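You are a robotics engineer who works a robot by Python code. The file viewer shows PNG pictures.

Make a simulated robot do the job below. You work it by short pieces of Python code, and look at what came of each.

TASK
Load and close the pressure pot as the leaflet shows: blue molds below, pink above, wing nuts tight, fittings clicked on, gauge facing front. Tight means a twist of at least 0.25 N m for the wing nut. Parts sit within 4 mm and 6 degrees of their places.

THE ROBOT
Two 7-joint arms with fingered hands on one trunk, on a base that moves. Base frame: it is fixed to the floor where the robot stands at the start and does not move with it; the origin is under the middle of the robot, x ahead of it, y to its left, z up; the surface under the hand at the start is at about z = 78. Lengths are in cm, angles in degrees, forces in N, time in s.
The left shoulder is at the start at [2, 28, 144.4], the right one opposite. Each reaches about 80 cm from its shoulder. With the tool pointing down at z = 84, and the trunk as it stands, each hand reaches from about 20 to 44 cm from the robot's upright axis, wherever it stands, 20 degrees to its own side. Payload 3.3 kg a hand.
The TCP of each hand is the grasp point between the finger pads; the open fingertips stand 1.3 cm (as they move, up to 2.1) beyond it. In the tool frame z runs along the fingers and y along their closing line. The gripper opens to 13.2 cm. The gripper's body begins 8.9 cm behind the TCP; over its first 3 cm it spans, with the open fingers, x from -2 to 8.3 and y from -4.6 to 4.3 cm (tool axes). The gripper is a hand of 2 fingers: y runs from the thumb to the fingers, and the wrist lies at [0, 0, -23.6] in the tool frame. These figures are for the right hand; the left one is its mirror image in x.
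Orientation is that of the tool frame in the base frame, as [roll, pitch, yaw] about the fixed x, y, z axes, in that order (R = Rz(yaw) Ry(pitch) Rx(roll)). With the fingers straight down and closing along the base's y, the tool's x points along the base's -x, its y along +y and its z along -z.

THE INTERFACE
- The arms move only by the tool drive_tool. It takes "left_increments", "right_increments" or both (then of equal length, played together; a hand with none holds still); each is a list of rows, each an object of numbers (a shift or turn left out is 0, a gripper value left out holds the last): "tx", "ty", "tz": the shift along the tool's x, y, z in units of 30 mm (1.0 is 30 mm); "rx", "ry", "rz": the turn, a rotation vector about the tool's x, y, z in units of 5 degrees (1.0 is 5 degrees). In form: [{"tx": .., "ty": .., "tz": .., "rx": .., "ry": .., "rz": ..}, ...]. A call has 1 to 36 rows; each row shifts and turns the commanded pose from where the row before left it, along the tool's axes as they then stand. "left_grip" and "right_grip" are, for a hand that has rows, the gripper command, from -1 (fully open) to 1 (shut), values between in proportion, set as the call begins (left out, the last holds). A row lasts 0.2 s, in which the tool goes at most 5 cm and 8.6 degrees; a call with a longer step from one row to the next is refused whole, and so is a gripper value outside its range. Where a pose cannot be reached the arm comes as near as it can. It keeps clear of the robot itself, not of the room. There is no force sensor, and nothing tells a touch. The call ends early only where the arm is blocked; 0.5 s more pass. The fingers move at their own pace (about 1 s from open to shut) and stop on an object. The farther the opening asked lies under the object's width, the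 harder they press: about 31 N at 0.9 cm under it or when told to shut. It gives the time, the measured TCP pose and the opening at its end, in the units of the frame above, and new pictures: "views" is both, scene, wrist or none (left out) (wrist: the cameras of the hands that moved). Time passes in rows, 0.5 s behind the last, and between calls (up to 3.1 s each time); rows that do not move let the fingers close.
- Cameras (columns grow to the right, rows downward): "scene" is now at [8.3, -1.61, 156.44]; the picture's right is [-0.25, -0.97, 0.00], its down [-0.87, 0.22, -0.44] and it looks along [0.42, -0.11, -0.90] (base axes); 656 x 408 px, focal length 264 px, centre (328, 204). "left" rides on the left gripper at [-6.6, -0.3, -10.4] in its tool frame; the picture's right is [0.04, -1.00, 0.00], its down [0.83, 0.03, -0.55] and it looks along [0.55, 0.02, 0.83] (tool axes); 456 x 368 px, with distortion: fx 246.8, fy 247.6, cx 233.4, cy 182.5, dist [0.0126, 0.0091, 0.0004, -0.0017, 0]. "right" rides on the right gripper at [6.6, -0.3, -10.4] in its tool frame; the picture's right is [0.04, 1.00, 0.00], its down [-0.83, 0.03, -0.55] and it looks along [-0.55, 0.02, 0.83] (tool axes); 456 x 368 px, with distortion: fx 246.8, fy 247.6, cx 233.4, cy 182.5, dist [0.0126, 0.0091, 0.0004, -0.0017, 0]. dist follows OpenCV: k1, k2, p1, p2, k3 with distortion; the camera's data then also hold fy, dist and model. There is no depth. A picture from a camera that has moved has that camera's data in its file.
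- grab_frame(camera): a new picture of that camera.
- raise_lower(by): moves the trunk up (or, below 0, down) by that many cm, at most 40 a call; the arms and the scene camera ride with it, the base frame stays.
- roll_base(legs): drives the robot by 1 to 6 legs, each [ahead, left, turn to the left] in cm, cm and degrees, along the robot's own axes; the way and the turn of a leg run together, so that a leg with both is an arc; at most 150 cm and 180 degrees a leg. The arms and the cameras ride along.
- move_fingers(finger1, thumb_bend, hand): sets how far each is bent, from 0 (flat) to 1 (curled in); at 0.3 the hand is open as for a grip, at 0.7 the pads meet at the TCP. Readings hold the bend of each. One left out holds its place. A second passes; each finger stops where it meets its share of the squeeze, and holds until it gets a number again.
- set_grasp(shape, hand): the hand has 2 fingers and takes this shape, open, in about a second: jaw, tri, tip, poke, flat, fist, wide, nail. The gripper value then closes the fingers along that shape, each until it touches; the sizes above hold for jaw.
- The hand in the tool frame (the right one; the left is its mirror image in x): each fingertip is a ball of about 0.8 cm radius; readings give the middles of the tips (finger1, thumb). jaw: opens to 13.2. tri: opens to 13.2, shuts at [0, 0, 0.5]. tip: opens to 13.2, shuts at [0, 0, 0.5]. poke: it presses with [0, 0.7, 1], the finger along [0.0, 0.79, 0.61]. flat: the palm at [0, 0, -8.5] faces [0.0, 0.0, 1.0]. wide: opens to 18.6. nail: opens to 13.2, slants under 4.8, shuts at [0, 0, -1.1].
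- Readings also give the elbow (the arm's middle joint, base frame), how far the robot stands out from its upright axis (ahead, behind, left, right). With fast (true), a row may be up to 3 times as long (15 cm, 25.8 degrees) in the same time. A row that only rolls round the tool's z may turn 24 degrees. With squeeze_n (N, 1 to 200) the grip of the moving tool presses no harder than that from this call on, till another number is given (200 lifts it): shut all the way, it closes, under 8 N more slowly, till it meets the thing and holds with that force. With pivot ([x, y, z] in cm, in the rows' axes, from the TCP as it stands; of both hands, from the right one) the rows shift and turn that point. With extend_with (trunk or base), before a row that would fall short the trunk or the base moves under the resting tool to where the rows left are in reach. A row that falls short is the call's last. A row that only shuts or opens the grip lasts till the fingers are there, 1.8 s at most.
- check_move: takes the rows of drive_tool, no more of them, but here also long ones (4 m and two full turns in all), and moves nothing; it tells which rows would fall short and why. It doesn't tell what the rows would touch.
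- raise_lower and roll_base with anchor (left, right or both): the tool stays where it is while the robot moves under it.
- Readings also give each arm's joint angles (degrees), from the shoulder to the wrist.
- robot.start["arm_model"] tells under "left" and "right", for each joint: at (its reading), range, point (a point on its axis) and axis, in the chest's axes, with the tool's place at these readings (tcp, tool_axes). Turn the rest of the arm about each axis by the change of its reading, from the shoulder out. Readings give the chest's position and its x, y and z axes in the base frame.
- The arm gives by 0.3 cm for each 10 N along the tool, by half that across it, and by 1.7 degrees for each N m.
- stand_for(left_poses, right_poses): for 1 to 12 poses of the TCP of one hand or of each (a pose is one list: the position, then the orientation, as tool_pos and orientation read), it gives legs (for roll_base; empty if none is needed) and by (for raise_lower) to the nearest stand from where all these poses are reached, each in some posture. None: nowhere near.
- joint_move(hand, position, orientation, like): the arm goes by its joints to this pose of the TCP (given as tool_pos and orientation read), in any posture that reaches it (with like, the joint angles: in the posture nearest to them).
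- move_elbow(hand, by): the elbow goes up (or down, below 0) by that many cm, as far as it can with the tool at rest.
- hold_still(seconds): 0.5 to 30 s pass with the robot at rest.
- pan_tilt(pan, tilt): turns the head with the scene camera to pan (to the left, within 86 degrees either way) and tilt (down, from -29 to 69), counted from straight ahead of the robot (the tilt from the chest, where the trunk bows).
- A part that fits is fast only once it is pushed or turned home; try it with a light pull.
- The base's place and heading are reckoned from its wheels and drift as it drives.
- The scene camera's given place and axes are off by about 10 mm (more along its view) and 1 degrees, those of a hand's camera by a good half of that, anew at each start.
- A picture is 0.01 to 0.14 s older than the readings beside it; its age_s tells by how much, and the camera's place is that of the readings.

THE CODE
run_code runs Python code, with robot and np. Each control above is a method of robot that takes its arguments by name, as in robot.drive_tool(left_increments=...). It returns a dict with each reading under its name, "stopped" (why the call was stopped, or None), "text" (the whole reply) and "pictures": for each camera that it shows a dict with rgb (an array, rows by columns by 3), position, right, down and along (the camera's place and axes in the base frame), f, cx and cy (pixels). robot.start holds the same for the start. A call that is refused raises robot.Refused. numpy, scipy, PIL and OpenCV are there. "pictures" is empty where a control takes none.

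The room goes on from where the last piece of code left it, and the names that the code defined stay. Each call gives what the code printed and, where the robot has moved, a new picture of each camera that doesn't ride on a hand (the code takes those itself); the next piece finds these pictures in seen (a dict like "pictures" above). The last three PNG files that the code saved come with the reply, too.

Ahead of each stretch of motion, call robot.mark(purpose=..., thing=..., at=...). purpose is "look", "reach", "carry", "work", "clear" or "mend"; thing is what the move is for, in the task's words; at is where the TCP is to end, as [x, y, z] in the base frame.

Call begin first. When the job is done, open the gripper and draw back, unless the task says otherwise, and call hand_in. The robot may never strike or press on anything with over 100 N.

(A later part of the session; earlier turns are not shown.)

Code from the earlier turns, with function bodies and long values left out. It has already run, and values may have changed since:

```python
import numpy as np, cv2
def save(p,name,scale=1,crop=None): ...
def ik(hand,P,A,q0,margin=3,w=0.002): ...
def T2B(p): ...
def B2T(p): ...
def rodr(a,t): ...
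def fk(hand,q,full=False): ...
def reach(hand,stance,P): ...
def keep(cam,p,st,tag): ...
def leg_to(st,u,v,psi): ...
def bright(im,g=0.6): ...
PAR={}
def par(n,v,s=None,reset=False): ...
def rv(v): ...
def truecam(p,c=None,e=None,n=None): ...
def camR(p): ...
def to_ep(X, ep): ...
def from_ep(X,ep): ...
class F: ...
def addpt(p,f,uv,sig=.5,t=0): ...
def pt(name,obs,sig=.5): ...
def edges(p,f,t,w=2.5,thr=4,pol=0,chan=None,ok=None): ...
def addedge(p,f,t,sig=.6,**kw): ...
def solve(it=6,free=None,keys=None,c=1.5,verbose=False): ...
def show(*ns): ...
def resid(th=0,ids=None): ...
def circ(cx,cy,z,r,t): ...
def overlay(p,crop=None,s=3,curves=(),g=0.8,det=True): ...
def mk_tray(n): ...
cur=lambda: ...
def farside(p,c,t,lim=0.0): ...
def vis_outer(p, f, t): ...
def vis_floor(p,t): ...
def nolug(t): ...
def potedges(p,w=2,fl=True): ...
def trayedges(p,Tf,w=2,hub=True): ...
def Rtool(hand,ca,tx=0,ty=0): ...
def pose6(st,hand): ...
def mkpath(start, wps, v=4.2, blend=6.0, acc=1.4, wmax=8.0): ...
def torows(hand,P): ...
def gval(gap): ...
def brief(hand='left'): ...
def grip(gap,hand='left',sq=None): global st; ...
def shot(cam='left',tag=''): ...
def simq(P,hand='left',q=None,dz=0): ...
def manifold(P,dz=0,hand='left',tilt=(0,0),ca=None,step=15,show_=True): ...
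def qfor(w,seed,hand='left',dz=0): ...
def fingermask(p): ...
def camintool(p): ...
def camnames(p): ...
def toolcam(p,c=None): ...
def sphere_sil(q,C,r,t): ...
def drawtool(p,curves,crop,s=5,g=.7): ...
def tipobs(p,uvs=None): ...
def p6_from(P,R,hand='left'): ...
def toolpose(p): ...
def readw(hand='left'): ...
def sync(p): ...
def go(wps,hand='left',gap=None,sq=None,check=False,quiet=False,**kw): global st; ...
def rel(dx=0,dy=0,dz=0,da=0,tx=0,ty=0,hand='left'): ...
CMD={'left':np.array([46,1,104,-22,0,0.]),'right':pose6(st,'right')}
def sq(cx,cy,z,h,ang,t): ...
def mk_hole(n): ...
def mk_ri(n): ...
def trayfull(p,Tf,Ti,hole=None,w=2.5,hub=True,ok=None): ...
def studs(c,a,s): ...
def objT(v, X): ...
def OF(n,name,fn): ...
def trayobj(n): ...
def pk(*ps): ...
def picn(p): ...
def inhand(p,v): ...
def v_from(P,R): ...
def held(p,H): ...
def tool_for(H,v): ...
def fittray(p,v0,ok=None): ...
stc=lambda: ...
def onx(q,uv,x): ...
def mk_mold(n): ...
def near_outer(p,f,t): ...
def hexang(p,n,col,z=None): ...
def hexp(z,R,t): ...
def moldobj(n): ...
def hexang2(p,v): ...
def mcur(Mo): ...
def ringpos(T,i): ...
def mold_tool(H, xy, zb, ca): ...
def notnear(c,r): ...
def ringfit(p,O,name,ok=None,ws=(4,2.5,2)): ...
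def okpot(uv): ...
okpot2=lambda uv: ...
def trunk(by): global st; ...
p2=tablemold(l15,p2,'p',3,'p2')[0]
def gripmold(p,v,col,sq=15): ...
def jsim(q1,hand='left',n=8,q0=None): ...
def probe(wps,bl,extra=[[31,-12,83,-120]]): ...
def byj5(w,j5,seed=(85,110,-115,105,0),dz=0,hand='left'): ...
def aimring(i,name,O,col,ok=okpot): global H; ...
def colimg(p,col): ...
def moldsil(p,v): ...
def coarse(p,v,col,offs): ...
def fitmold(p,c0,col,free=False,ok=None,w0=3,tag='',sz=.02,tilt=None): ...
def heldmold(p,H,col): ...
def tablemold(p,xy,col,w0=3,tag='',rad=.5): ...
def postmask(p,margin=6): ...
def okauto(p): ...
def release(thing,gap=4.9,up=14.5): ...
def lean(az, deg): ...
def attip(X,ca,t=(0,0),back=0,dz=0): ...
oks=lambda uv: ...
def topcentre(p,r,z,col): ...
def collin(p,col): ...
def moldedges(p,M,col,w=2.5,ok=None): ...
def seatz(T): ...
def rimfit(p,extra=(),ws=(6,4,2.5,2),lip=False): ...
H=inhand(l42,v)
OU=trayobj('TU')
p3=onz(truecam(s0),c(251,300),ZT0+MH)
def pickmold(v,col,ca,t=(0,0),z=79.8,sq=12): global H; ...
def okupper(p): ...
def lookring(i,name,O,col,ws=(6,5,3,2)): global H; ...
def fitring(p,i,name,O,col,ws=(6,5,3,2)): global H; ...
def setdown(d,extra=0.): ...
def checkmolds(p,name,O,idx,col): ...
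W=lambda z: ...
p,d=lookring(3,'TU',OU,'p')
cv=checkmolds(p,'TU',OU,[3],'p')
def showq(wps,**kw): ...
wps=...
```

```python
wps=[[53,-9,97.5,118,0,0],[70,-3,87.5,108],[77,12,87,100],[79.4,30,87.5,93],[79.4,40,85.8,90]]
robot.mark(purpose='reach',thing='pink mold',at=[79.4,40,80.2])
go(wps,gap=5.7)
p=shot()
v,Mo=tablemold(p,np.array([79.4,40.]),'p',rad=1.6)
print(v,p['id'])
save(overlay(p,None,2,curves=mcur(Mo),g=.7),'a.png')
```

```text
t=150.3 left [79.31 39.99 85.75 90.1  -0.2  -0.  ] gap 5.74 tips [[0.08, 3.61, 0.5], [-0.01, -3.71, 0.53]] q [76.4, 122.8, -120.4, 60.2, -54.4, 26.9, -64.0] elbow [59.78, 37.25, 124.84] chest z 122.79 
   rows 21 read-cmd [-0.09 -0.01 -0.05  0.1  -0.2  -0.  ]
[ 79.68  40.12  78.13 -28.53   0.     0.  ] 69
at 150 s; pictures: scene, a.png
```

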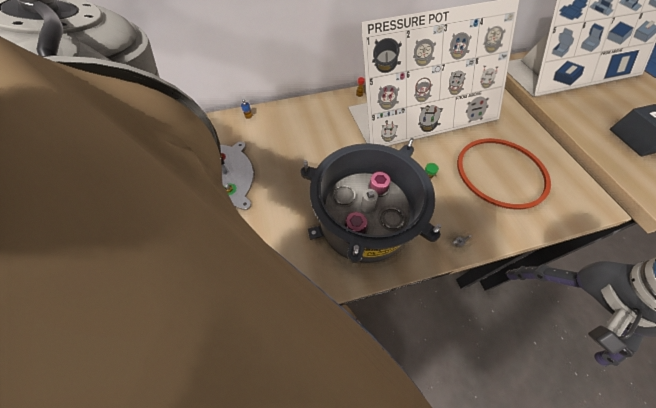

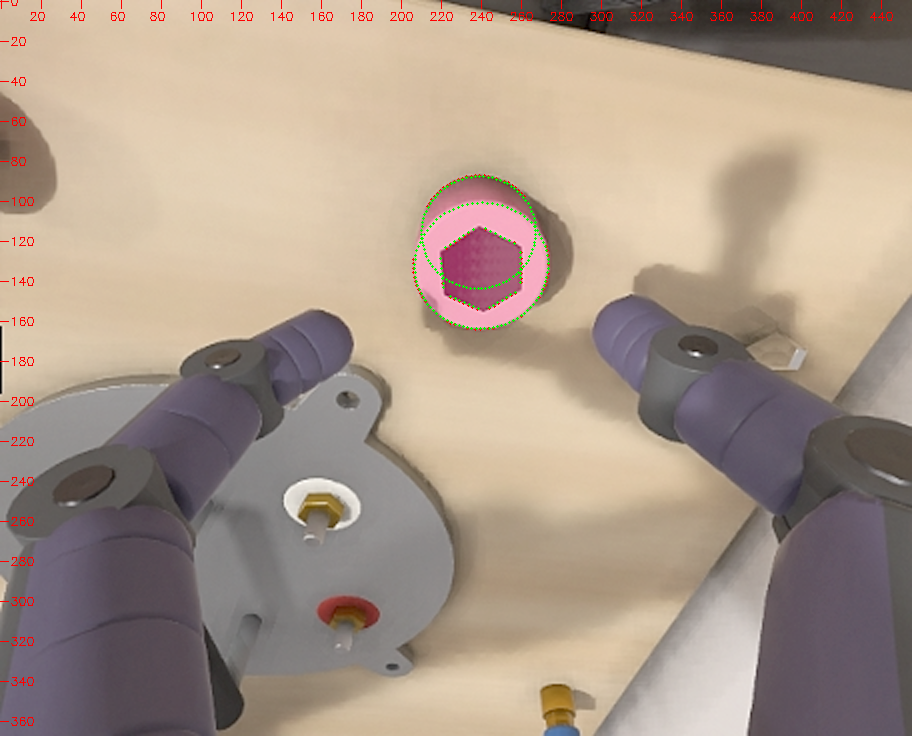

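```python
sync(p)
p2_=pickmold(v,'p',90)
save(overlay(p2_,None,2,curves=mcur(moldobj('m%d'%p2_['id'])),g=.7),'a.png')
T=PAR['TU']; zs=seatz(T); r=ringpos(T,2); print(r)
W=lambda z:mold_tool(H,r,z,33)
wps=[(rel(dz=5),2.5),[79.5,30,87.5,90],[78,12,87.2,88],[73,0,87.2,84],[53,-9,97.5,65],np.r_[W(95)[:3],38,0,0],(W(zs+1.4),2.5)]
go(wps,check=True); P,Q=showq(wps)
```

```text
sync: seen-cmd [-0.06  0.19  0.09 -0.01 -0.02 -0.12]  read-cmd [-0.09 -0.01 -0.05  0.1  -0.2  -0.  ]
   rows 4 read-cmd [ 0.06 -0.39 -0.23  0.1  -0.2  -0.  ]
axis at tip height, tool frame [-0.18  0.13  0.19]
   rows 1 read-cmd [ 0.09 -0.24 -0.22  0.1  -0.2  -0.1 ]
t=153.3 left [79.63 40.05 80.04 90.1  -0.2  -0.  ] gap 3.76 tips [[0.03, 2.6, 0.45], [0.04, -2.71, 0.38]] q [91.3, 117.4, -140.4, 51.0, -46.7, 28.8, -62.7] elbow [60.79, 35.76, 120.59] chest z 122.79 
in hand [0.03 0.06 1.94]
sync: seen-cmd [ 0.22 -0.3  -0.28  0.1  -0.04 -0.15]  read-cmd [ 0.08 -0.24 -0.23  0.1  -0.2  -0.  ]
in hand (free fit) [0.02 0.05 1.96]
[ 31.75 -11.47]
26 rows; every row is in reach
[[  80.   40.   80.   90.   92.  117. -141.   51.  -47.   29.  -62.    0.    0.   61.   36.  120.]
 [  80.   40.   81.   90.   88.  118. -136.   53.  -48.   28.  -62.    0.    0.   61.   36.  121.]
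 [  80.   39.   84.   90.   81.  120. -126.   57.  -52.   27.  -62.    0.    0.   61.   37.  123.]
 [  80.   37.   86.   90.   76.  121. -116.   64.  -57.   23.  -59.    0.    0.   61.   37.  125.]
 [  80.   33.   87.   90.   74.  120. -108.   70.  -61.   18.  -54.    0.    0.   61.   36.  125.]
 [  79.   28.   87.   90.   74.  118. -103.   75.  -64.   15.  -49.    0.    0.   62.   35.  125.]
 [  79.   24.   87.   89.   74.  114. -100.   78.  -67.   12.  -43.    0.    0.   62.   34.  125.]
 [  79.   20.   87.   89.   75.  110.  -97.   79.  -69.    9.  -39.    0.    0.   63.   32.  124.]
 [  78.   16.   87.   88.   75.  104.  -94.   78.  -72.    7.  -35.    0.    0.   64.   29.  124.]
 [  77.   12.   87.   88.   76.   99.  -92.   78.  -74.    6.  -31.    0.    0.   65.   27.  123.]
 [  76.    8.   87.   87.   77.   94.  -91.   78.  -76.    4.  -27.    0.    0.   65.   24.  122.]
 [  75.    4.   87.   85.   79.   88.  -90.   78.  -78.    2.  -23.    0.    0.   65.   21.  122.]
 [  72.    1.   88.   83.   80.   84.  -89.   81.  -81.    0.  -18.    0.    0.   65.   19.  122.]
 [  69.   -2.   89.   80.  100.   81. -109.   88.  -81.    2.  -11.    0.    0.   65.   18.  123.]
 [  65.   -3.   91.   77.  114.   78. -121.   96.  -81.    4.   -4.    0.    0.   65.   16.  125.]
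 [  62.   -5.   93.   74.  120.   74. -126.  103.  -81.    6.    2.    0.    0.   65.   15.  126.]
 [  59.   -6.   95.   70.  122.   69. -125.  108.  -81.    8.    8.    0.    0.   64.   13.  128.]
 [  55.   -8.   96.   67.  122.   63. -123.  111.  -81.   11.   13.    0.    0.   63.   11.  129.]
 [  51.   -9.   97.   62.  122.   57. -121.  115.  -80.   13.   18.    0.    0.   61.    8.  131.]
 [  47.  -10.   97.   57.  120.   51. -118.  118.  -78.   13.   23.    0.    0.   60.    6.  131.]
 [  43.  -10.   97.   52.  118.   45. -116.  120.  -75.   13.   27.    0.    0.   58.    3.  132.]
 [  39.  -11.   97.   47.  117.   38. -114.  121.  -74.   14.   29.    0.    0.   55.    0.  132.]
 [  35.  -11.   96.   41.  114.   30. -112.  119.  -72.   13.   30.    0.    0.   52.   -2.  132.]
 [  32.  -11.   94.   37.  111.   26. -113.  118.  -70.    9.   29.    0.    0.   50.   -4.  131.]
 [  32.  -11.   91.   35.  107.   24. -114.  116.  -68.    5.   26.    0.    0.   50.   -5.  129.]
 [  32.  -11.   89.   34.  104.   24. -116.  115.  -66.    2.   24.    0.    0.   49.   -5.  128.]
 [  32.  -11.   88.   33.  102.   24. -117.  114.  -65.    1.   23.    0.    0.   49.   -5.  127.]]
at 153 s; pictures: scene, a.png
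```

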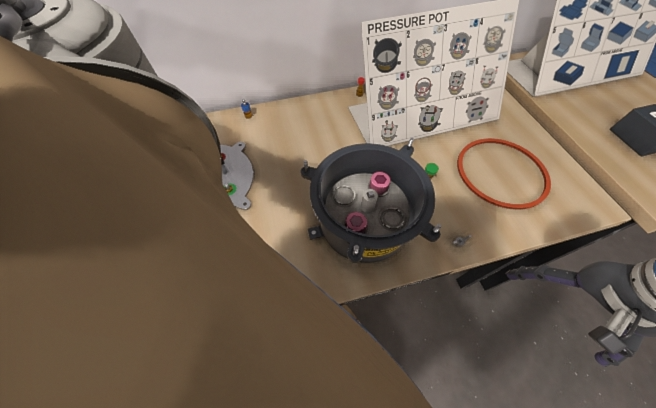

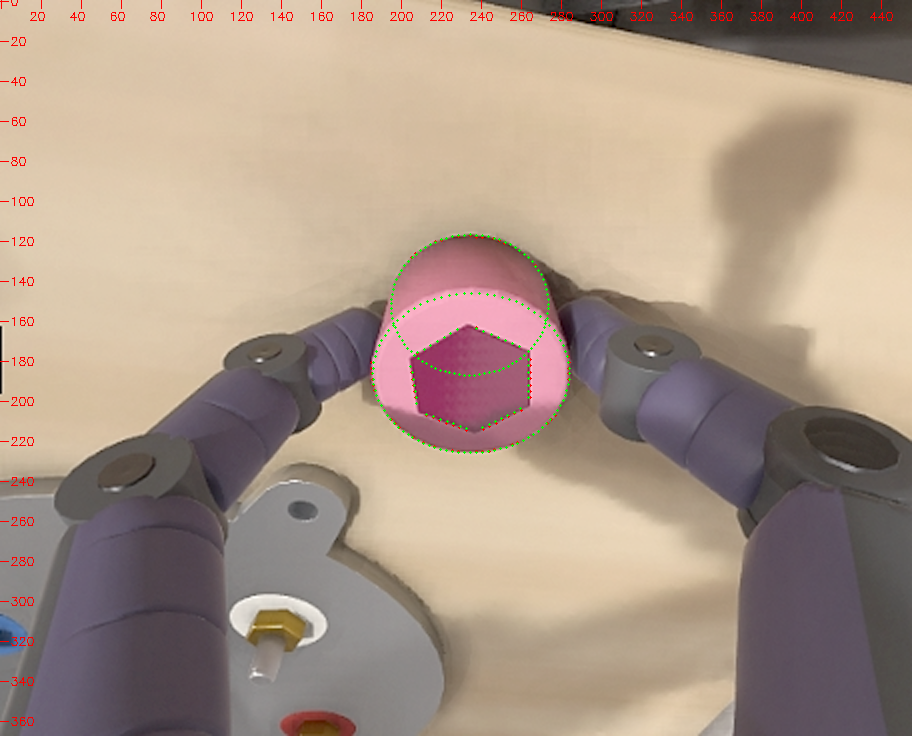

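```python
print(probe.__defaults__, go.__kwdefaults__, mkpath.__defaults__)
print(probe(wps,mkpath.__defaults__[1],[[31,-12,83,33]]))
```

```text
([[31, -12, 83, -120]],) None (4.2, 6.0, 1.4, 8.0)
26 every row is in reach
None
at 153 s; pictures: scene
```

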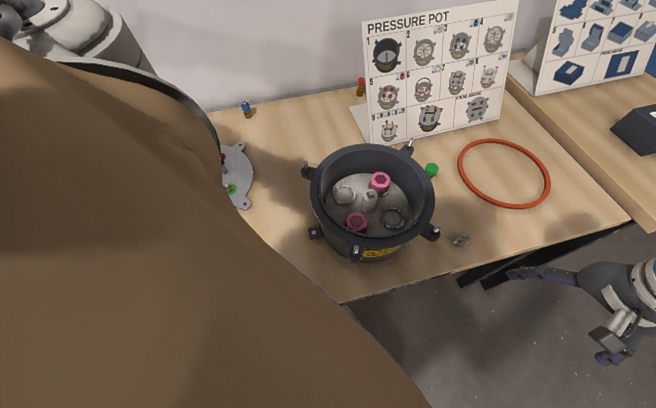

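```python
robot.mark(purpose='carry',thing='pink mold',at=[float(x) for x in W(zs)[:3]])
go(wps)
p,d=lookring(2,'TU',OU,'p')
```

```text
t=159.0 left [ 31.51 -11.28  88.28  32.9   -0.32   0.86] gap 3.66 tips [[0.03, 2.6, 0.45], [0.02, -2.64, 0.45]] q [103.8, 24.1, -117.2, 116.8, -64.5, 0.5, 24.8] elbow [49.52, -5.23, 127.58] chest z 122.69 
   rows 26 read-cmd [-0.31  0.2   0.26 -0.1  -0.03  0.14]
pic [ 0.   -0.09 -0.03  0.03 -0.06 -0.02] TU [ 36.6   -8.33  84.09 -12.13]
ring-mold [ 0.15 -0.09 -1.7 ] tilt [-0.16 -0.35] in hand [0.06 0.04 1.97] was [0.02 0.05 1.96] tool-cmd [-0.12  0.12  0.3  -0.23 -0.04  0.11]
at 159 s; pictures: scene, a.png
```

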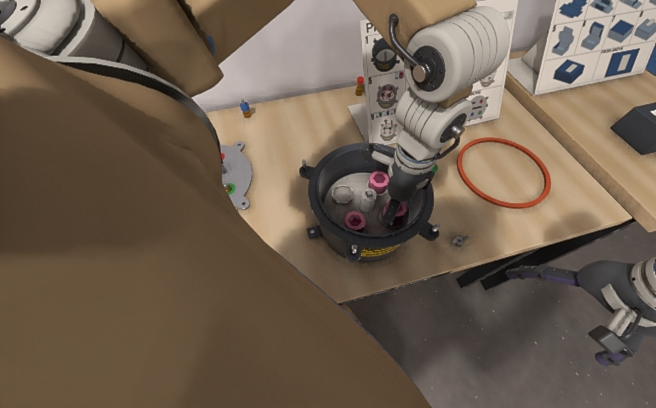

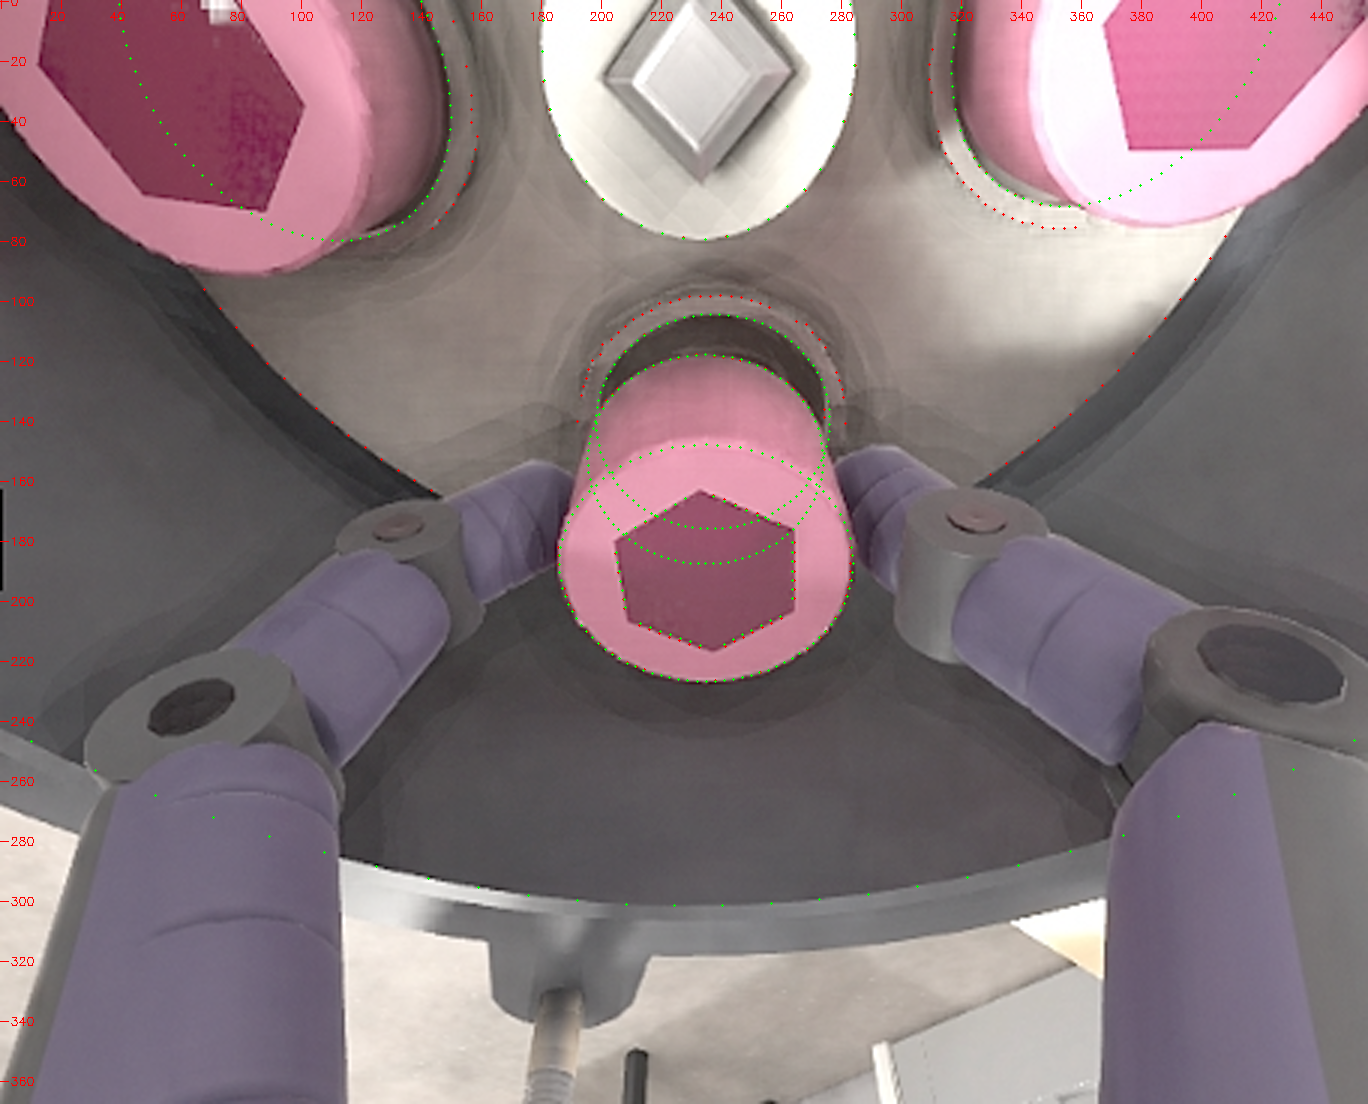

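```python
sync(p)
e=np.array([np.cos(np.radians(33)),np.sin(np.radians(33)),0])
setdown(d+0.06*e)
p,d=lookring(2,'TU',OU,'p'); brief()
```

```text
sync: seen-cmd [-0.12  0.12  0.3  -0.23 -0.04  0.11]  read-cmd [-0.31  0.2   0.26 -0.1  -0.03  0.14]
   rows 4 read-cmd [-0.01 -0.1   0.01  0.12 -0.04  0.11]
pic [-0.15 -0.09  0.06  0.05 -0.05  0.  ] TU [ 36.62  -8.34  84.09 -12.23]
ring-mold [-0.03  0.02  0.03] tilt [-0.13  0.03] in hand [0.11 0.05 2.  ] was [0.06 0.04 1.97] tool-cmd [ 0.03 -0.04  0.01  0.02 -0.08 -0.  ]
t=160.2 left [ 31.89 -11.52  86.63  32.9   -0.38   0.95] gap 3.66 tips [[0.03, 2.6, 0.45], [0.02, -2.64, 0.45]] q [101.3, 24.1, -118.3, 115.2, -63.3, -1.8, 23.2] elbow [49.16, -5.4, 126.28] chest z 122.68
at 160 s; pictures: scene, a.png
```

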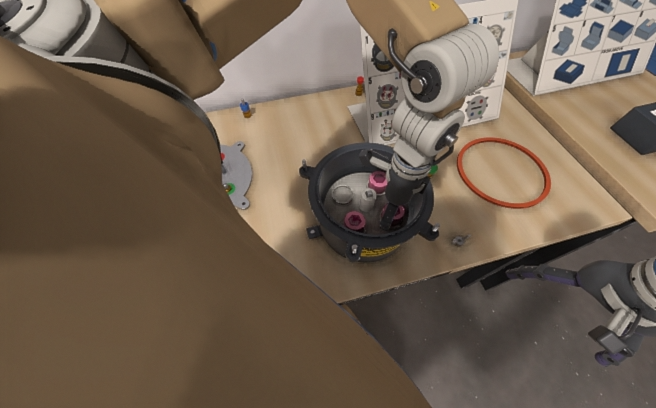

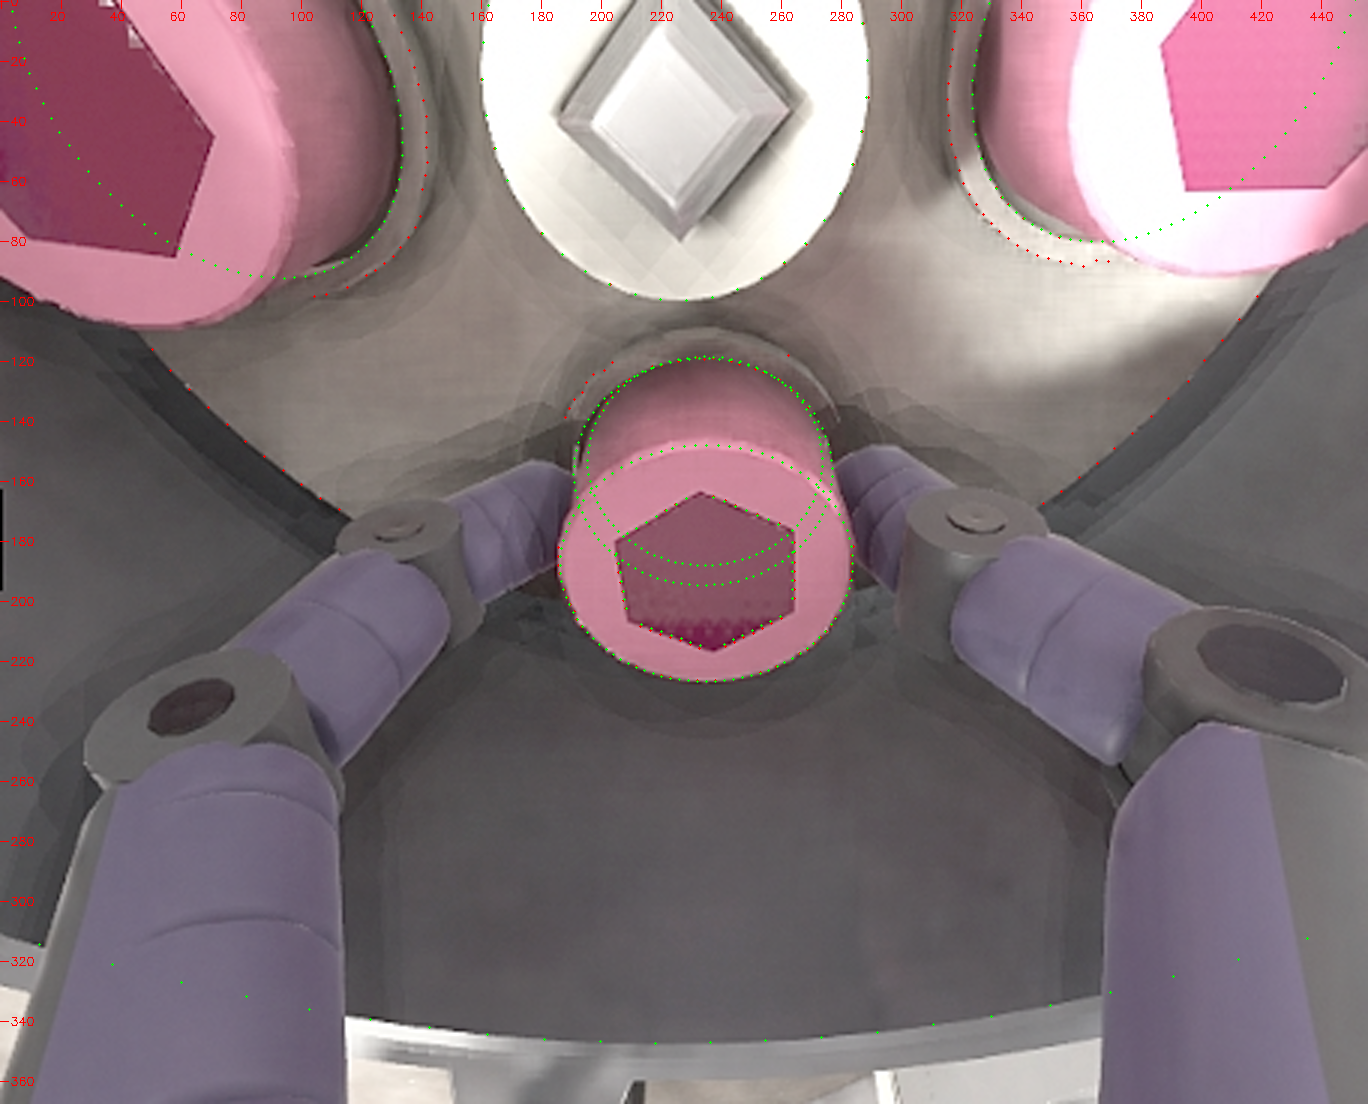

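```python
sync(p)
release('pink mold',4.9,10.7)
p=shot(); cv=checkmolds(p,'TU',OU,[2],'p'); sync(p)
save(overlay(p,None,2,curves=cv,g=.7),'a.png')
p2xy=np.array([62.75,44.4])
for deg,ca in ((0,60),(8,45)):
    t=lean(ca+180,deg)
    wps=[[53,-9,97.5,38,0,0],[70,-3,87.5,42],[76,12,87,45],np.r_[72,31,87.5,ca,np.array(t)*.7],attip([*p2xy,85.4],ca,t)]
    go(wps+[attip([*p2xy,79.8],ca,t)],check=True); P,Q=showq(wps+[attip([*p2xy,79.8],ca,t)])
```

```text
sync: seen-cmd [ 0.03 -0.04  0.01  0.02 -0.08 -0.  ]  read-cmd [-0.01 -0.1   0.01  0.12 -0.04  0.11]
t=161.1 left [ 31.9  -11.51  86.65  32.9   -0.38   0.95] gap 4.91 tips [[0.04, 3.19, 0.49], [-0.03, -3.32, 0.45]] q [101.3, 24.1, -118.3, 115.2, -63.3, -1.8, 23.2] elbow [49.16, -5.4, 126.28] chest z 122.68 
t=162.9 left [ 31.75 -11.56  97.25  32.9   -0.38   0.95] gap 4.93 tips [[0.04, 3.19, 0.49], [-0.02, -3.26, 0.56]] q [116.1, 27.0, -110.5, 121.0, -70.2, 14.1, 27.5] elbow [50.2, -3.09, 133.22] chest z 122.7 
   rows 5 read-cmd [-0.18 -0.1  -0.08  0.11  0.04  0.11]
ring 2 offset [0.04 0.01] dz 0.07 tilt [0.33 0.55]
sync: seen-cmd [ 0.01 -0.03 -0.12  0.05  0.06 -0.02]  read-cmd [-0.18 -0.1  -0.08  0.11  0.04  0.11]
26 rows; every row is in reach
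[[  32.  -11.   97.   33.  116.   27. -111.  119.  -70.   14.   26.    0.    0.   50.   -3.  133.]
 [  33.  -11.   97.   33.  116.   29. -112.  120.  -70.   14.   25.    0.    0.   51.   -2.  133.]
 [  36.  -11.   97.   34.  117.   33. -113.  121.  -71.   14.   22.    0.    0.   53.   -1.  133.]
 [  39.  -11.   97.   35.  118.   40. -115.  122.  -73.   14.   16.    0.    0.   56.    1.  133.]
 [  43.  -10.   97.   36.  120.   47. -118.  121.  -74.   14.    9.    0.    0.   58.    4.  132.]
 [  47.  -10.   97.   37.  122.   53. -120.  118.  -77.   14.    1.    0.    0.   60.    6.  132.]
 [  51.   -9.   97.   38.  123.   58. -123.  115.  -79.   13.   -8.    0.    0.   61.    8.  131.]
 [  55.   -8.   96.   39.  124.   63. -126.  111.  -80.   11.  -16.    0.    0.   63.   11.  130.]
 [  59.   -7.   94.   39.  123.   68. -128.  106.  -79.    9.  -24.    0.    0.   64.   12.  128.]
 [  62.   -6.   92.   40.  122.   72. -131.  101.  -77.    7.  -31.    0.    0.   64.   14.  127.]
 [  65.   -5.   90.   41.  120.   74. -133.   94.  -74.    6.  -39.    0.    0.   65.   15.  126.]
 [  69.   -3.   89.   42.  119.   78. -135.   89.  -72.    6.  -47.    0.    0.   65.   16.  125.]
 [  71.    0.   88.   43.  120.   83. -136.   85.  -73.    5.  -54.    0.    0.   65.   19.  124.]
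 [  73.    4.   87.   43.  122.   91. -133.   84.  -78.    1.  -61.    0.    0.   65.   22.  122.]
 [  74.    8.   87.   44.  112.   97. -120.   83.  -81.   -2.  -67.    0.    0.   65.   25.  121.]
 [  75.   12.   87.   46.  103.  103. -110.   84.  -81.   -2.  -71.    0.    0.   64.   28.  121.]
 [  75.   16.   87.   48.   99.  110. -106.   87.  -81.   -2.  -72.    0.    0.   63.   31.  121.]
 [  74.   20.   87.   51.   96.  117. -104.   91.  -81.   -2.  -73.    0.    0.   61.   35.  121.]
 [  73.   24.   87.   54.   95.  124. -102.   94.  -81.   -3.  -74.    0.    0.   59.   38.  121.]
 [  73.   28.   87.   57.   94.  131. -102.   95.  -81.   -3.  -76.    0.    0.   57.   40.  121.]
 [  71.   32.   87.   59.   93.  137. -102.   97.  -80.   -3.  -80.    0.    0.   55.   43.  122.]
 [  69.   35.   87.   60.   92.  144. -102.   99.  -78.   -3.  -84.    0.    0.   52.   45.  122.]
 [  67.   39.   87.   60.   68.  144. -117.  105.  -47.    9.  -79.    0.    0.   52.   44.  130.]
 [  64.   42.   86.   60.   60.  144. -127.  106.  -31.   11.  -79.    0.    0.   52.   43.  133.]
 [  63.   44.   84.   60.   64.  144. -135.  103.  -26.   10.  -83.    0.    0.   52.   44.  131.]
 [  63.   44.   81.   60.   69.  143. -139.  100.  -26.    9.  -84.    0.    0.   52.   44.  129.]
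 [  63.   44.   80.   60.   71.  142. -141.   98.  -25.    8.  -84.    0.    0.   52.   44.  128.]]
26 rows; every row is in reach
[[  32.  -11.   97.   33.  116.   27. -111.  119.  -70.   14.   26.    0.    0.   50.   -3.  133.]
 [  33.  -11.   97.   33.  116.   29. -112.  120.  -70.   14.   25.    0.    0.   51.   -2.  133.]
 [  36.  -11.   97.   34.  117.   33. -113.  121.  -71.   14.   22.    0.    0.   53.   -1.  133.]
 [  39.  -11.   97.   35.  118.   40. -115.  122.  -73.   14.   16.    0.    0.   56.    1.  133.]
 [  43.  -10.   97.   36.  120.   47. -118.  121.  -74.   14.    9.    0.    0.   58.    4.  132.]
 [  47.  -10.   97.   37.  122.   53. -120.  118.  -77.   14.    1.    0.    0.   60.    6.  132.]
 [  51.   -9.   97.   38.  123.   58. -123.  115.  -79.   13.   -8.    0.    0.   61.    8.  131.]
 [  55.   -8.   96.   39.  124.   63. -126.  111.  -80.   11.  -16.    0.    0.   63.   11.  130.]
 [  59.   -7.   94.   39.  123.   68. -128.  106.  -79.    9.  -24.    0.    0.   64.   12.  128.]
 [  62.   -6.   92.   40.  122.   72. -131.  101.  -77.    7.  -31.    0.    0.   64.   14.  127.]
 [  65.   -5.   90.   41.  120.   74. -133.   94.  -74.    6.  -39.    0.    0.   65.   15.  126.]
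 [  69.   -3.   89.   42.  119.   78. -135.   89.  -72.    6.  -47.    0.    0.   65.   16.  125.]
 [  71.    0.   88.   43.  120.   83. -136.   85.  -73.    5.  -54.    0.    0.   65.   19.  124.]
 [  73.    4.   87.   43.  122.   91. -133.   84.  -78.    1.  -61.    0.    0.   65.   22.  122.]
 [  74.    8.   87.   44.  112.   97. -120.   83.  -81.   -2.  -67.    0.    0.   65.   25.  121.]
 [  75.   12.   87.   45.  103.  103. -110.   85.  -81.   -2.  -71.    0.    0.   64.   28.  121.]
 [  75.   16.   87.   45.   98.  110. -106.   88.  -81.   -3.  -74.    0.    0.   63.   31.  121.]
 [  74.   20.   87.   45.   95.  117. -104.   93.  -81.   -5.  -76.    0.    0.   62.   35.  121.]
 [  73.   24.   87.   45.   94.  123. -102.   97.  -81.   -6.  -79.    0.    0.   60.   38.  121.]
 [  73.   28.   87.   45.   93.  130. -102.  100.  -80.   -8.  -83.    0.    0.   57.   40.  122.]
 [  71.   32.   87.   45.   92.  137. -102.  103.  -79.   -9.  -87.    0.    0.   55.   43.  122.]
 [  69.   35.   87.   45.   87.  144. -105.  107.  -72.   -8.  -91.    0.    0.   52.   45.  124.]
 [  67.   39.   87.   45.   65.  144. -117.  112.  -44.   -2.  -88.    0.    0.   52.   43.  131.]
 [  64.   42.   86.   45.   57.  144. -128.  114.  -27.   -2.  -90.    0.    0.   52.   42.  134.]
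 [  63.   44.   84.   45.   61.  144. -136.  111.  -23.   -4.  -94.    0.    0.   52.   43.  132.]
 [  63.   44.   81.   45.   66.  143. -141.  108.  -22.   -5.  -96.    0.    0.   52.   44.  130.]
 [  63.   44.   80.   45.   69.  142. -142.  107.  -21.   -6.  -96.    0.    0.   52.   44.  129.]]
at 163 s; pictures: scene, a.png
```

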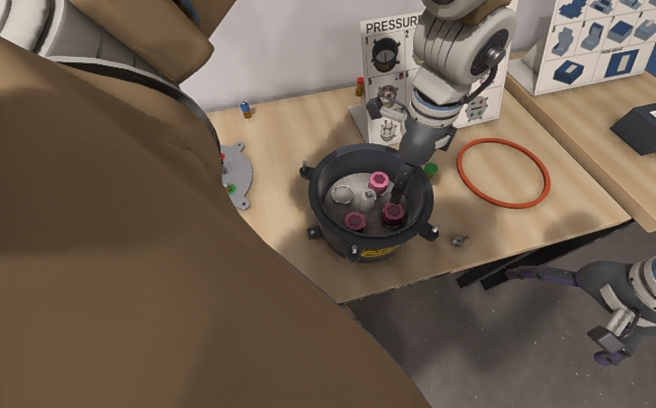

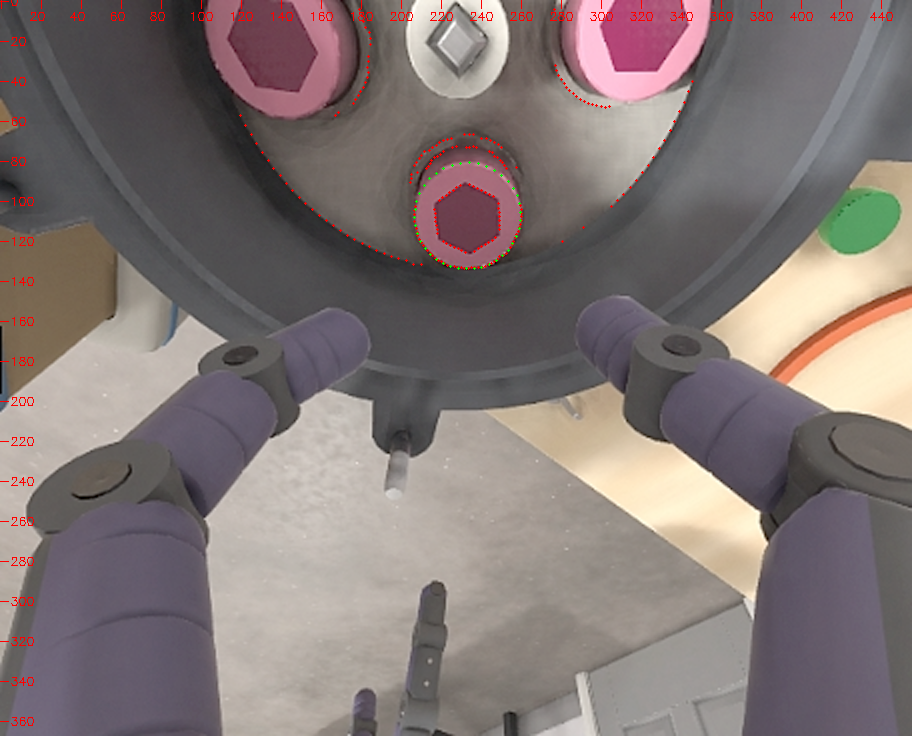

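```python
ca=55
wps=[[53,-9,97.5,38,0,0],[70,-3,87.5,42],[76,12,87,45],[72,31,87.5,ca],attip([*p2xy,85.4],ca)]
robot.mark(purpose='reach',thing='pink mold',at=[62.75,44.4,80.2])
go(wps,gap=5.7)
p=shot()
v,Mo=tablemold(p,p2xy,'p',rad=1.6)
print(v,p['id'])
save(overlay(p,None,2,curves=mcur(Mo),g=.7),'a.png')
```

```text
t=168.9 left [62.68 44.37 85.8  55.    0.08 -0.06] gap 5.67 tips [[0.0, 3.66, 0.54], [-0.04, -3.65, 0.47]] q [59.1, 146.9, -132.9, 106.0, -25.7, 11.8, -87.7] elbow [50.65, 43.19, 133.24] chest z 122.71 
   rows 25 read-cmd [-0.07 -0.03 -0.07  0.    0.08 -0.06]
[ 62.76  44.4   78.13 -27.48   0.    -0.  ] 76
at 169 s; pictures: scene, a.png
```

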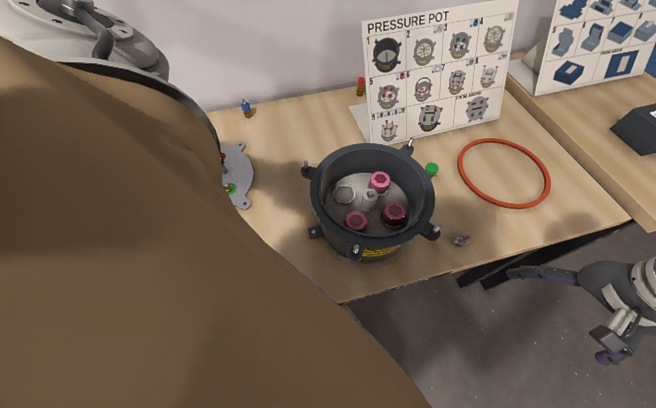

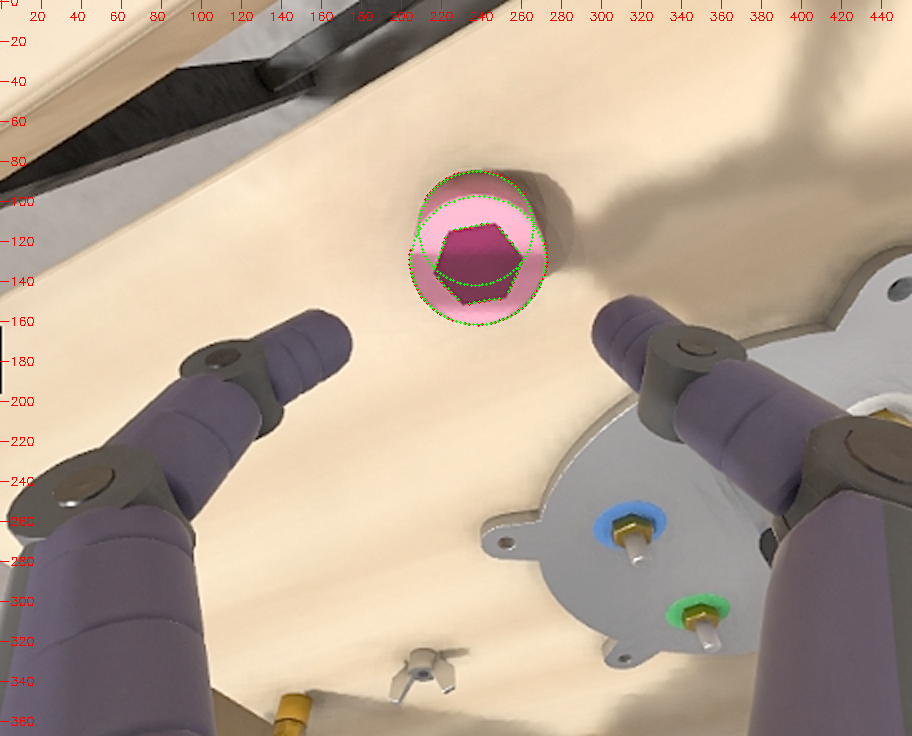

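```python
sync(p)
p2_=pickmold(v,'p',55)
save(overlay(p2_,None,2,curves=mcur(moldobj('m%d'%p2_['id'])),g=.7),'a.png')
T=PAR['TU']; zs=seatz(T); r=ringpos(T,0); print(r)
W=lambda z:mold_tool(H,r,z,33)
wps=[(rel(dz=5),2.5),[74,32,87.5,55],[78,12,87.2,50],[73,0,87.2,46],[54,-8,97.5,38],np.r_[W(95)[:3],34,0,0],(W(zs+1.4),2.5)]
go(wps,check=True); P,Q=showq(wps); probe(wps,6.,[[31,-12,83,33]]); probe(wps,6.,[[31,-12,83,-120]]);probe(wps,6.,[[31,-12,83,170]])
```

```text
sync: seen-cmd [-0.26  0.02  0.01  0.04  0.25 -0.22]  read-cmd [-0.07 -0.03 -0.07  0.    0.08 -0.06]
   rows 4 read-cmd [ 0.15  0.03 -0.06  0.1  -0.33  0.23]
axis at tip height, tool frame [0.1  0.04 0.55]
t=172.2 left [62.91 44.43 80.19 55.1  -0.33  0.23] gap 3.77 tips [[-0.04, 2.57, 0.49], [0.0, -2.64, 0.51]] q [68.3, 139.9, -143.7, 98.4, -20.4, 9.6, -87.5] elbow [52.75, 43.28, 129.0] chest z 122.76 
in hand [0.13 0.06 2.26]
sync: seen-cmd [ 0.18 -0.03  0.16  0.03 -0.25  0.25]  read-cmd [ 0.15  0.03 -0.08  0.1  -0.33  0.23]
in hand (free fit) [0.07 0.07 2.2 ]
[41.46 -5.2 ]
26 rows; every row is in reach
[[  63.   44.   80.   55.   68.  139. -143.   99.  -21.    9.  -87.    0.    0.   53.   44.  129.]
 [  63.   44.   82.   55.   65.  140. -141.  100.  -21.   10.  -86.    0.    0.   53.   43.  130.]
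 [  63.   44.   84.   55.   60.  142. -136.  103.  -22.   12.  -85.    0.    0.   53.   43.  132.]
 [  65.   42.   86.   55.   56.  140. -129.  105.  -25.   13.  -81.    0.    0.   54.   42.  133.]
 [  68.   39.   86.   55.   54.  136. -122.  103.  -28.   14.  -76.    0.    0.   55.   40.  133.]
 [  71.   36.   87.   55.   52.  132. -116.  101.  -32.   16.  -72.    0.    0.   57.   38.  133.]
 [  73.   32.   87.   55.   50.  128. -109.   98.  -35.   17.  -69.    0.    0.   59.   37.  132.]
 [  75.   29.   87.   54.   48.  123. -102.   96.  -39.   17.  -66.    0.    0.   60.   35.  132.]
 [  75.   25.   87.   53.   47.  119.  -94.   94.  -44.   17.  -63.    0.    0.   61.   33.  131.]
 [  76.   20.   87.   52.   45.  114.  -87.   91.  -50.   16.  -62.    0.    0.   63.   31.  129.]
 [  77.   16.   87.   51.   44.  108.  -79.   86.  -56.   15.  -62.    0.    0.   64.   29.  128.]
 [  77.   12.   87.   50.   44.  101.  -71.   82.  -64.   12.  -63.    0.    0.   65.   26.  126.]
 [  76.    8.   87.   49.   47.   95.  -65.   78.  -72.    7.  -64.    0.    0.   65.   24.  124.]
 [  75.    5.   87.   47.   51.   89.  -62.   77.  -79.    2.  -63.    0.    0.   65.   22.  122.]
 [  73.    1.   88.   46.   75.   85.  -83.   79.  -81.    0.  -58.    0.    0.   65.   19.  122.]
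 [  70.   -1.   89.   45.   98.   82. -106.   86.  -81.    2.  -49.    0.    0.   65.   18.  123.]
 [  66.   -3.   91.   43.  114.   79. -121.   94.  -81.    4.  -41.    0.    0.   65.   17.  124.]
 [  63.   -4.   93.   42.  121.   75. -127.  101.  -81.    6.  -32.    0.    0.   65.   16.  126.]
 [  59.   -6.   95.   40.  124.   70. -128.  107.  -81.    8.  -24.    0.    0.   64.   14.  128.]
 [  56.   -7.   96.   39.  125.   66. -126.  112.  -81.   11.  -17.    0.    0.   63.   12.  129.]
 [  52.   -7.   97.   37.  125.   61. -123.  118.  -80.   12.   -8.    0.    0.   62.   10.  130.]
 [  48.   -7.   97.   36.  124.   57. -121.  125.  -78.   13.    3.    0.    0.   61.    8.  131.]
 [  44.   -6.   97.   35.  122.   52. -119.  131.  -75.   11.   12.    0.    0.   60.    6.  132.]
 [  42.   -5.   94.   34.  117.   49. -119.  133.  -72.    6.   16.    0.    0.   59.    4.  131.]
 [  42.   -5.   92.   33.  112.   48. -121.  133.  -69.    0.   16.    0.    0.   59.    3.  129.]
 [  42.   -5.   89.   33.  108.   48. -122.  131.  -67.   -4.   14.    0.    0.   59.    3.  128.]
 [  42.   -5.   88.   33.  106.   48. -123.  130.  -66.   -6.   13.    0.    0.   59.    3.  127.]]
26 every row is in reach
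26 every row is in reach
26 every row is in reach
at 172 s; pictures: scene, a.png
```

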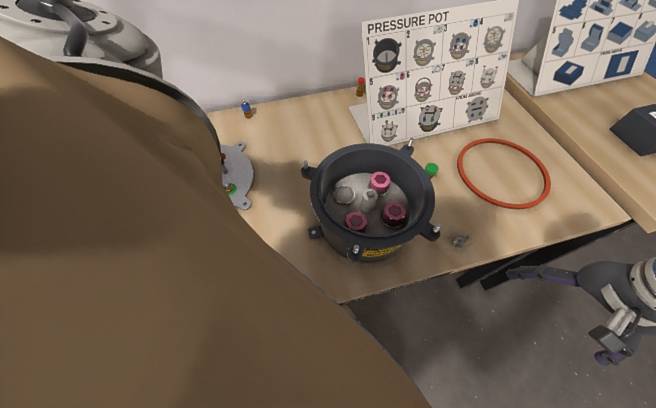

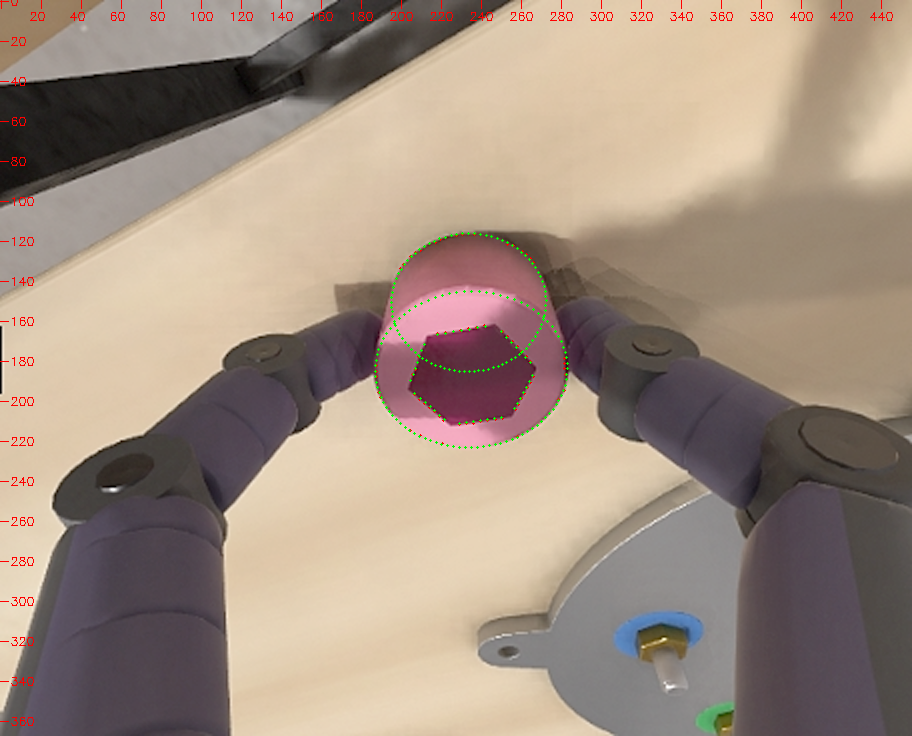

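```python
cA=-143
W=lambda z:mold_tool(H,r,z,cA)
wps=[(rel(dz=5),2.5),[74,32,87.5,30],[78,12,87.2,-8],[73,0,87.2,-35],[54,-8,97.5,-100],np.r_[W(95)[:3],cA+4,0,0],(W(zs+1.4),2.5)]
go(wps+[W(zs)],check=True); P,Q=showq(wps); print(robot.start['arm_model']['left'].keys() if isinstance(robot.start['arm_model']['left'],dict) else robot.start['arm_model']['left'])
```

```text
32 rows; every row is in reach
[[  63.   44.   80.   55.   68.  139. -143.   99.  -21.    9.  -87.    0.    0.   53.   44.  129.]
 [  63.   44.   82.   55.   65.  140. -141.  100.  -21.   10.  -86.    0.    0.   53.   43.  130.]
 [  63.   44.   84.   54.   60.  141. -136.  103.  -22.   12.  -86.    0.    0.   53.   43.  132.]
 [  65.   42.   86.   50.   55.  140. -129.  105.  -24.   13.  -86.    0.    0.   54.   41.  133.]
 [  68.   39.   86.   44.   52.  135. -123.  103.  -26.   15.  -86.    0.    0.   56.   40.  133.]
 [  71.   36.   87.   37.   49.  131. -116.  101.  -28.   17.  -88.    0.    0.   58.   38.  133.]
 [  73.   32.   87.   31.   46.  127. -109.   98.  -31.   18.  -91.    0.    0.   59.   36.  133.]
 [  75.   28.   87.   23.   42.  123. -101.   96.  -34.   19.  -94.    0.    0.   60.   34.  132.]
 [  76.   24.   87.   15.   39.  118.  -92.   95.  -38.   18.  -98.    0.    0.   62.   32.  132.]
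 [  76.   20.   87.    8.   35.  114.  -83.   92.  -43.   18. -103.    0.    0.   63.   30.  131.]
 [  77.   16.   87.    0.   32.  109.  -73.   87.  -50.   17. -110.    0.    0.   64.   28.  129.]
 [  77.   12.   87.   -8.   30.  103.  -62.   83.  -59.   15. -118.    0.    0.   65.   26.  127.]
 [  76.    9.   87.  -16.   32.   96.  -54.   79.  -69.    9. -127.    0.    0.   65.   24.  124.]
 [  75.    5.   87.  -24.   37.   90.  -49.   77.  -78.    2. -134.    0.    0.   65.   22.  122.]
 [  74.    2.   87.  -31.   64.   85.  -72.   77.  -81.   -0. -138.    0.    0.   65.   20.  121.]
 [  72.   -0.   88.  -39.   83.   83.  -92.   80.  -81.    1. -140.    0.    0.   65.   19.  122.]
 [  69.   -2.   89.  -47.   98.   81. -106.   86.  -81.    2. -141.    0.    0.   65.   18.  123.]
 [  67.   -2.   90.  -55.  110.   80. -118.   92.  -81.    3. -142.    0.    0.   65.   17.  124.]
 [  65.   -3.   92.  -63.  118.   77. -125.   97.  -81.    4. -143.    0.    0.   65.   16.  125.]
 [  63.   -4.   93.  -71.  122.   75. -128.  102.  -81.    6. -144.    0.    0.   65.   15.  126.]
 [  60.   -5.   94.  -79.  124.   72. -128.  106.  -81.    8. -145.    0.    0.   64.   14.  127.]
 [  58.   -6.   95.  -87.  125.   68. -127.  109.  -81.   10. -147.    0.    0.   64.   13.  129.]
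 [  56.   -7.   96.  -94.  125.   65. -126.  111.  -81.   11. -149.    0.    0.   63.   12.  130.]
 [  53.   -7.   97. -102.  125.   62. -125.  115.  -80.   13. -151.    0.    0.   62.   10.  130.]
 [  51.   -7.   97. -110.  125.   59. -124.  120.  -79.   13. -152.    0.    0.   62.   10.  131.]
 [  48.   -7.   97. -118.  125.   57. -122.  124.  -78.   13. -152.    0.    0.   61.    9.  131.]
 [  46.   -6.   97. -126.  124.   54. -121.  129.  -76.   13. -153.    0.    0.   60.    7.  132.]
 [  43.   -6.   97. -133.  122.   50. -120.  132.  -74.   11. -153.    0.    0.   59.    6.  132.]
 [  42.   -5.   94. -139.  118.   47. -120.  133.  -71.    7. -155.    0.    0.   58.    4.  131.]
 [  41.   -5.   92. -141.  113.   46. -122.  131.  -69.    2. -158.    0.    0.   58.    3.  130.]
 [  41.   -5.   89. -143.  109.   45. -123.  129.  -67.   -2. -160.    0.    0.   58.    2.  128.]
 [  41.   -5.   88. -143.  107.   44. -124.  128.  -66.   -4. -161.    0.    0.   57.    2.  127.]]
dict_keys(['at', 'range', 'point', 'axis', 'slides', 'tcp', 'tool_axes'])
at 172 s; pictures: scene
```

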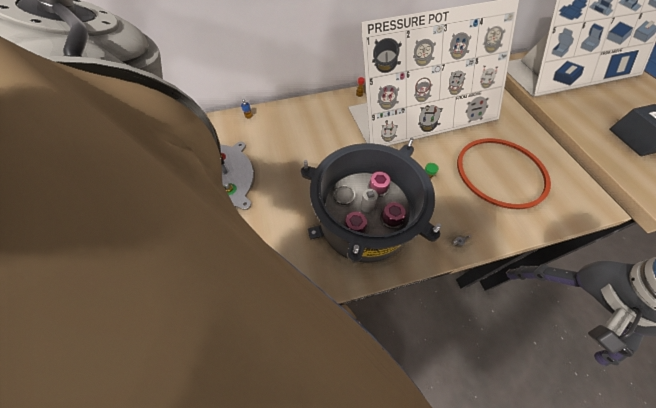

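```python
print(robot.start['arm_model']['left']['range'])
for ex in ([[31,-12,83,-120]],[[31,-12,83,170]],[[31,-12,83,185]],[[27,1,95,0]]):
    probe(wps,6.,ex)
```

```text
[[-66.0, 170.0], [-23.0, 147.0], [-147.0, 147.0], [2.0, 144.0], [-84.0, 84.0], [-115.0, 115.0], [-172.0, 172.0]]
31 every row is in reach
31 left hand would fall short: row 32 (row 32: joint 3, 7 at its end (1 is at the shoulder); short by 7.1 cm and 26.0 degrees; another posture of the arm reaches the last pose; with extend_with the robot looks for a place from which the rows are in reach)
31 left hand would fall short: row 32 (row 32: joint 3, 7 at its end (1 is at the shoulder); short by 2.2 cm and 6.0 degrees; another posture of the arm reaches the last pose; with extend_with the robot looks for a place from which the rows are in reach)
31 left hand would fall short: row 32 (row 32: joint 3, 4 at its end (1 is at the shoulder); short by 4.8 cm and 40.0 degrees; the last pose is in reach with the trunk moved by 5.0 cm; with extend_with the robot looks for a place from which the rows are in reach)
at 172 s; pictures: scene
```

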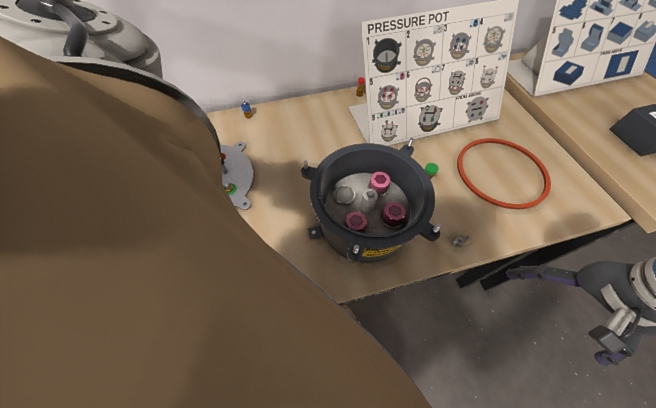

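```python
robot.mark(purpose='carry',thing='pink mold',at=[float(x) for x in W(zs)[:3]])
go(wps)
p,d=lookring(0,'TU',OU,'p')
```

```text
t=179.0 left [  41.15   -5.2    88.08 -142.79    1.26   -0.17] gap 3.68 tips [[-0.04, 2.57, 0.49], [0.0, -2.64, 0.51]] q [107.5, 44.3, -125.0, 130.6, -65.2, -4.8, -159.5] elbow [57.66, 1.26, 127.68] chest z 122.88 
   rows 31 read-cmd [-0.19  0.02 -0.18  0.21  0.18  0.49]
pic [ 0.23  0.    0.04 -0.   -0.1  -0.01] TU [ 36.62  -8.35  84.09 -12.48]
ring-mold [ 0.29 -0.14 -1.3 ] tilt [0.39 0.65] in hand [-0.04  0.03  2.15] was [0.07 0.07 2.2 ] tool-cmd [-0.13  0.13 -0.16  0.11  0.07  0.49]
at 179 s; pictures: scene, a.png
```

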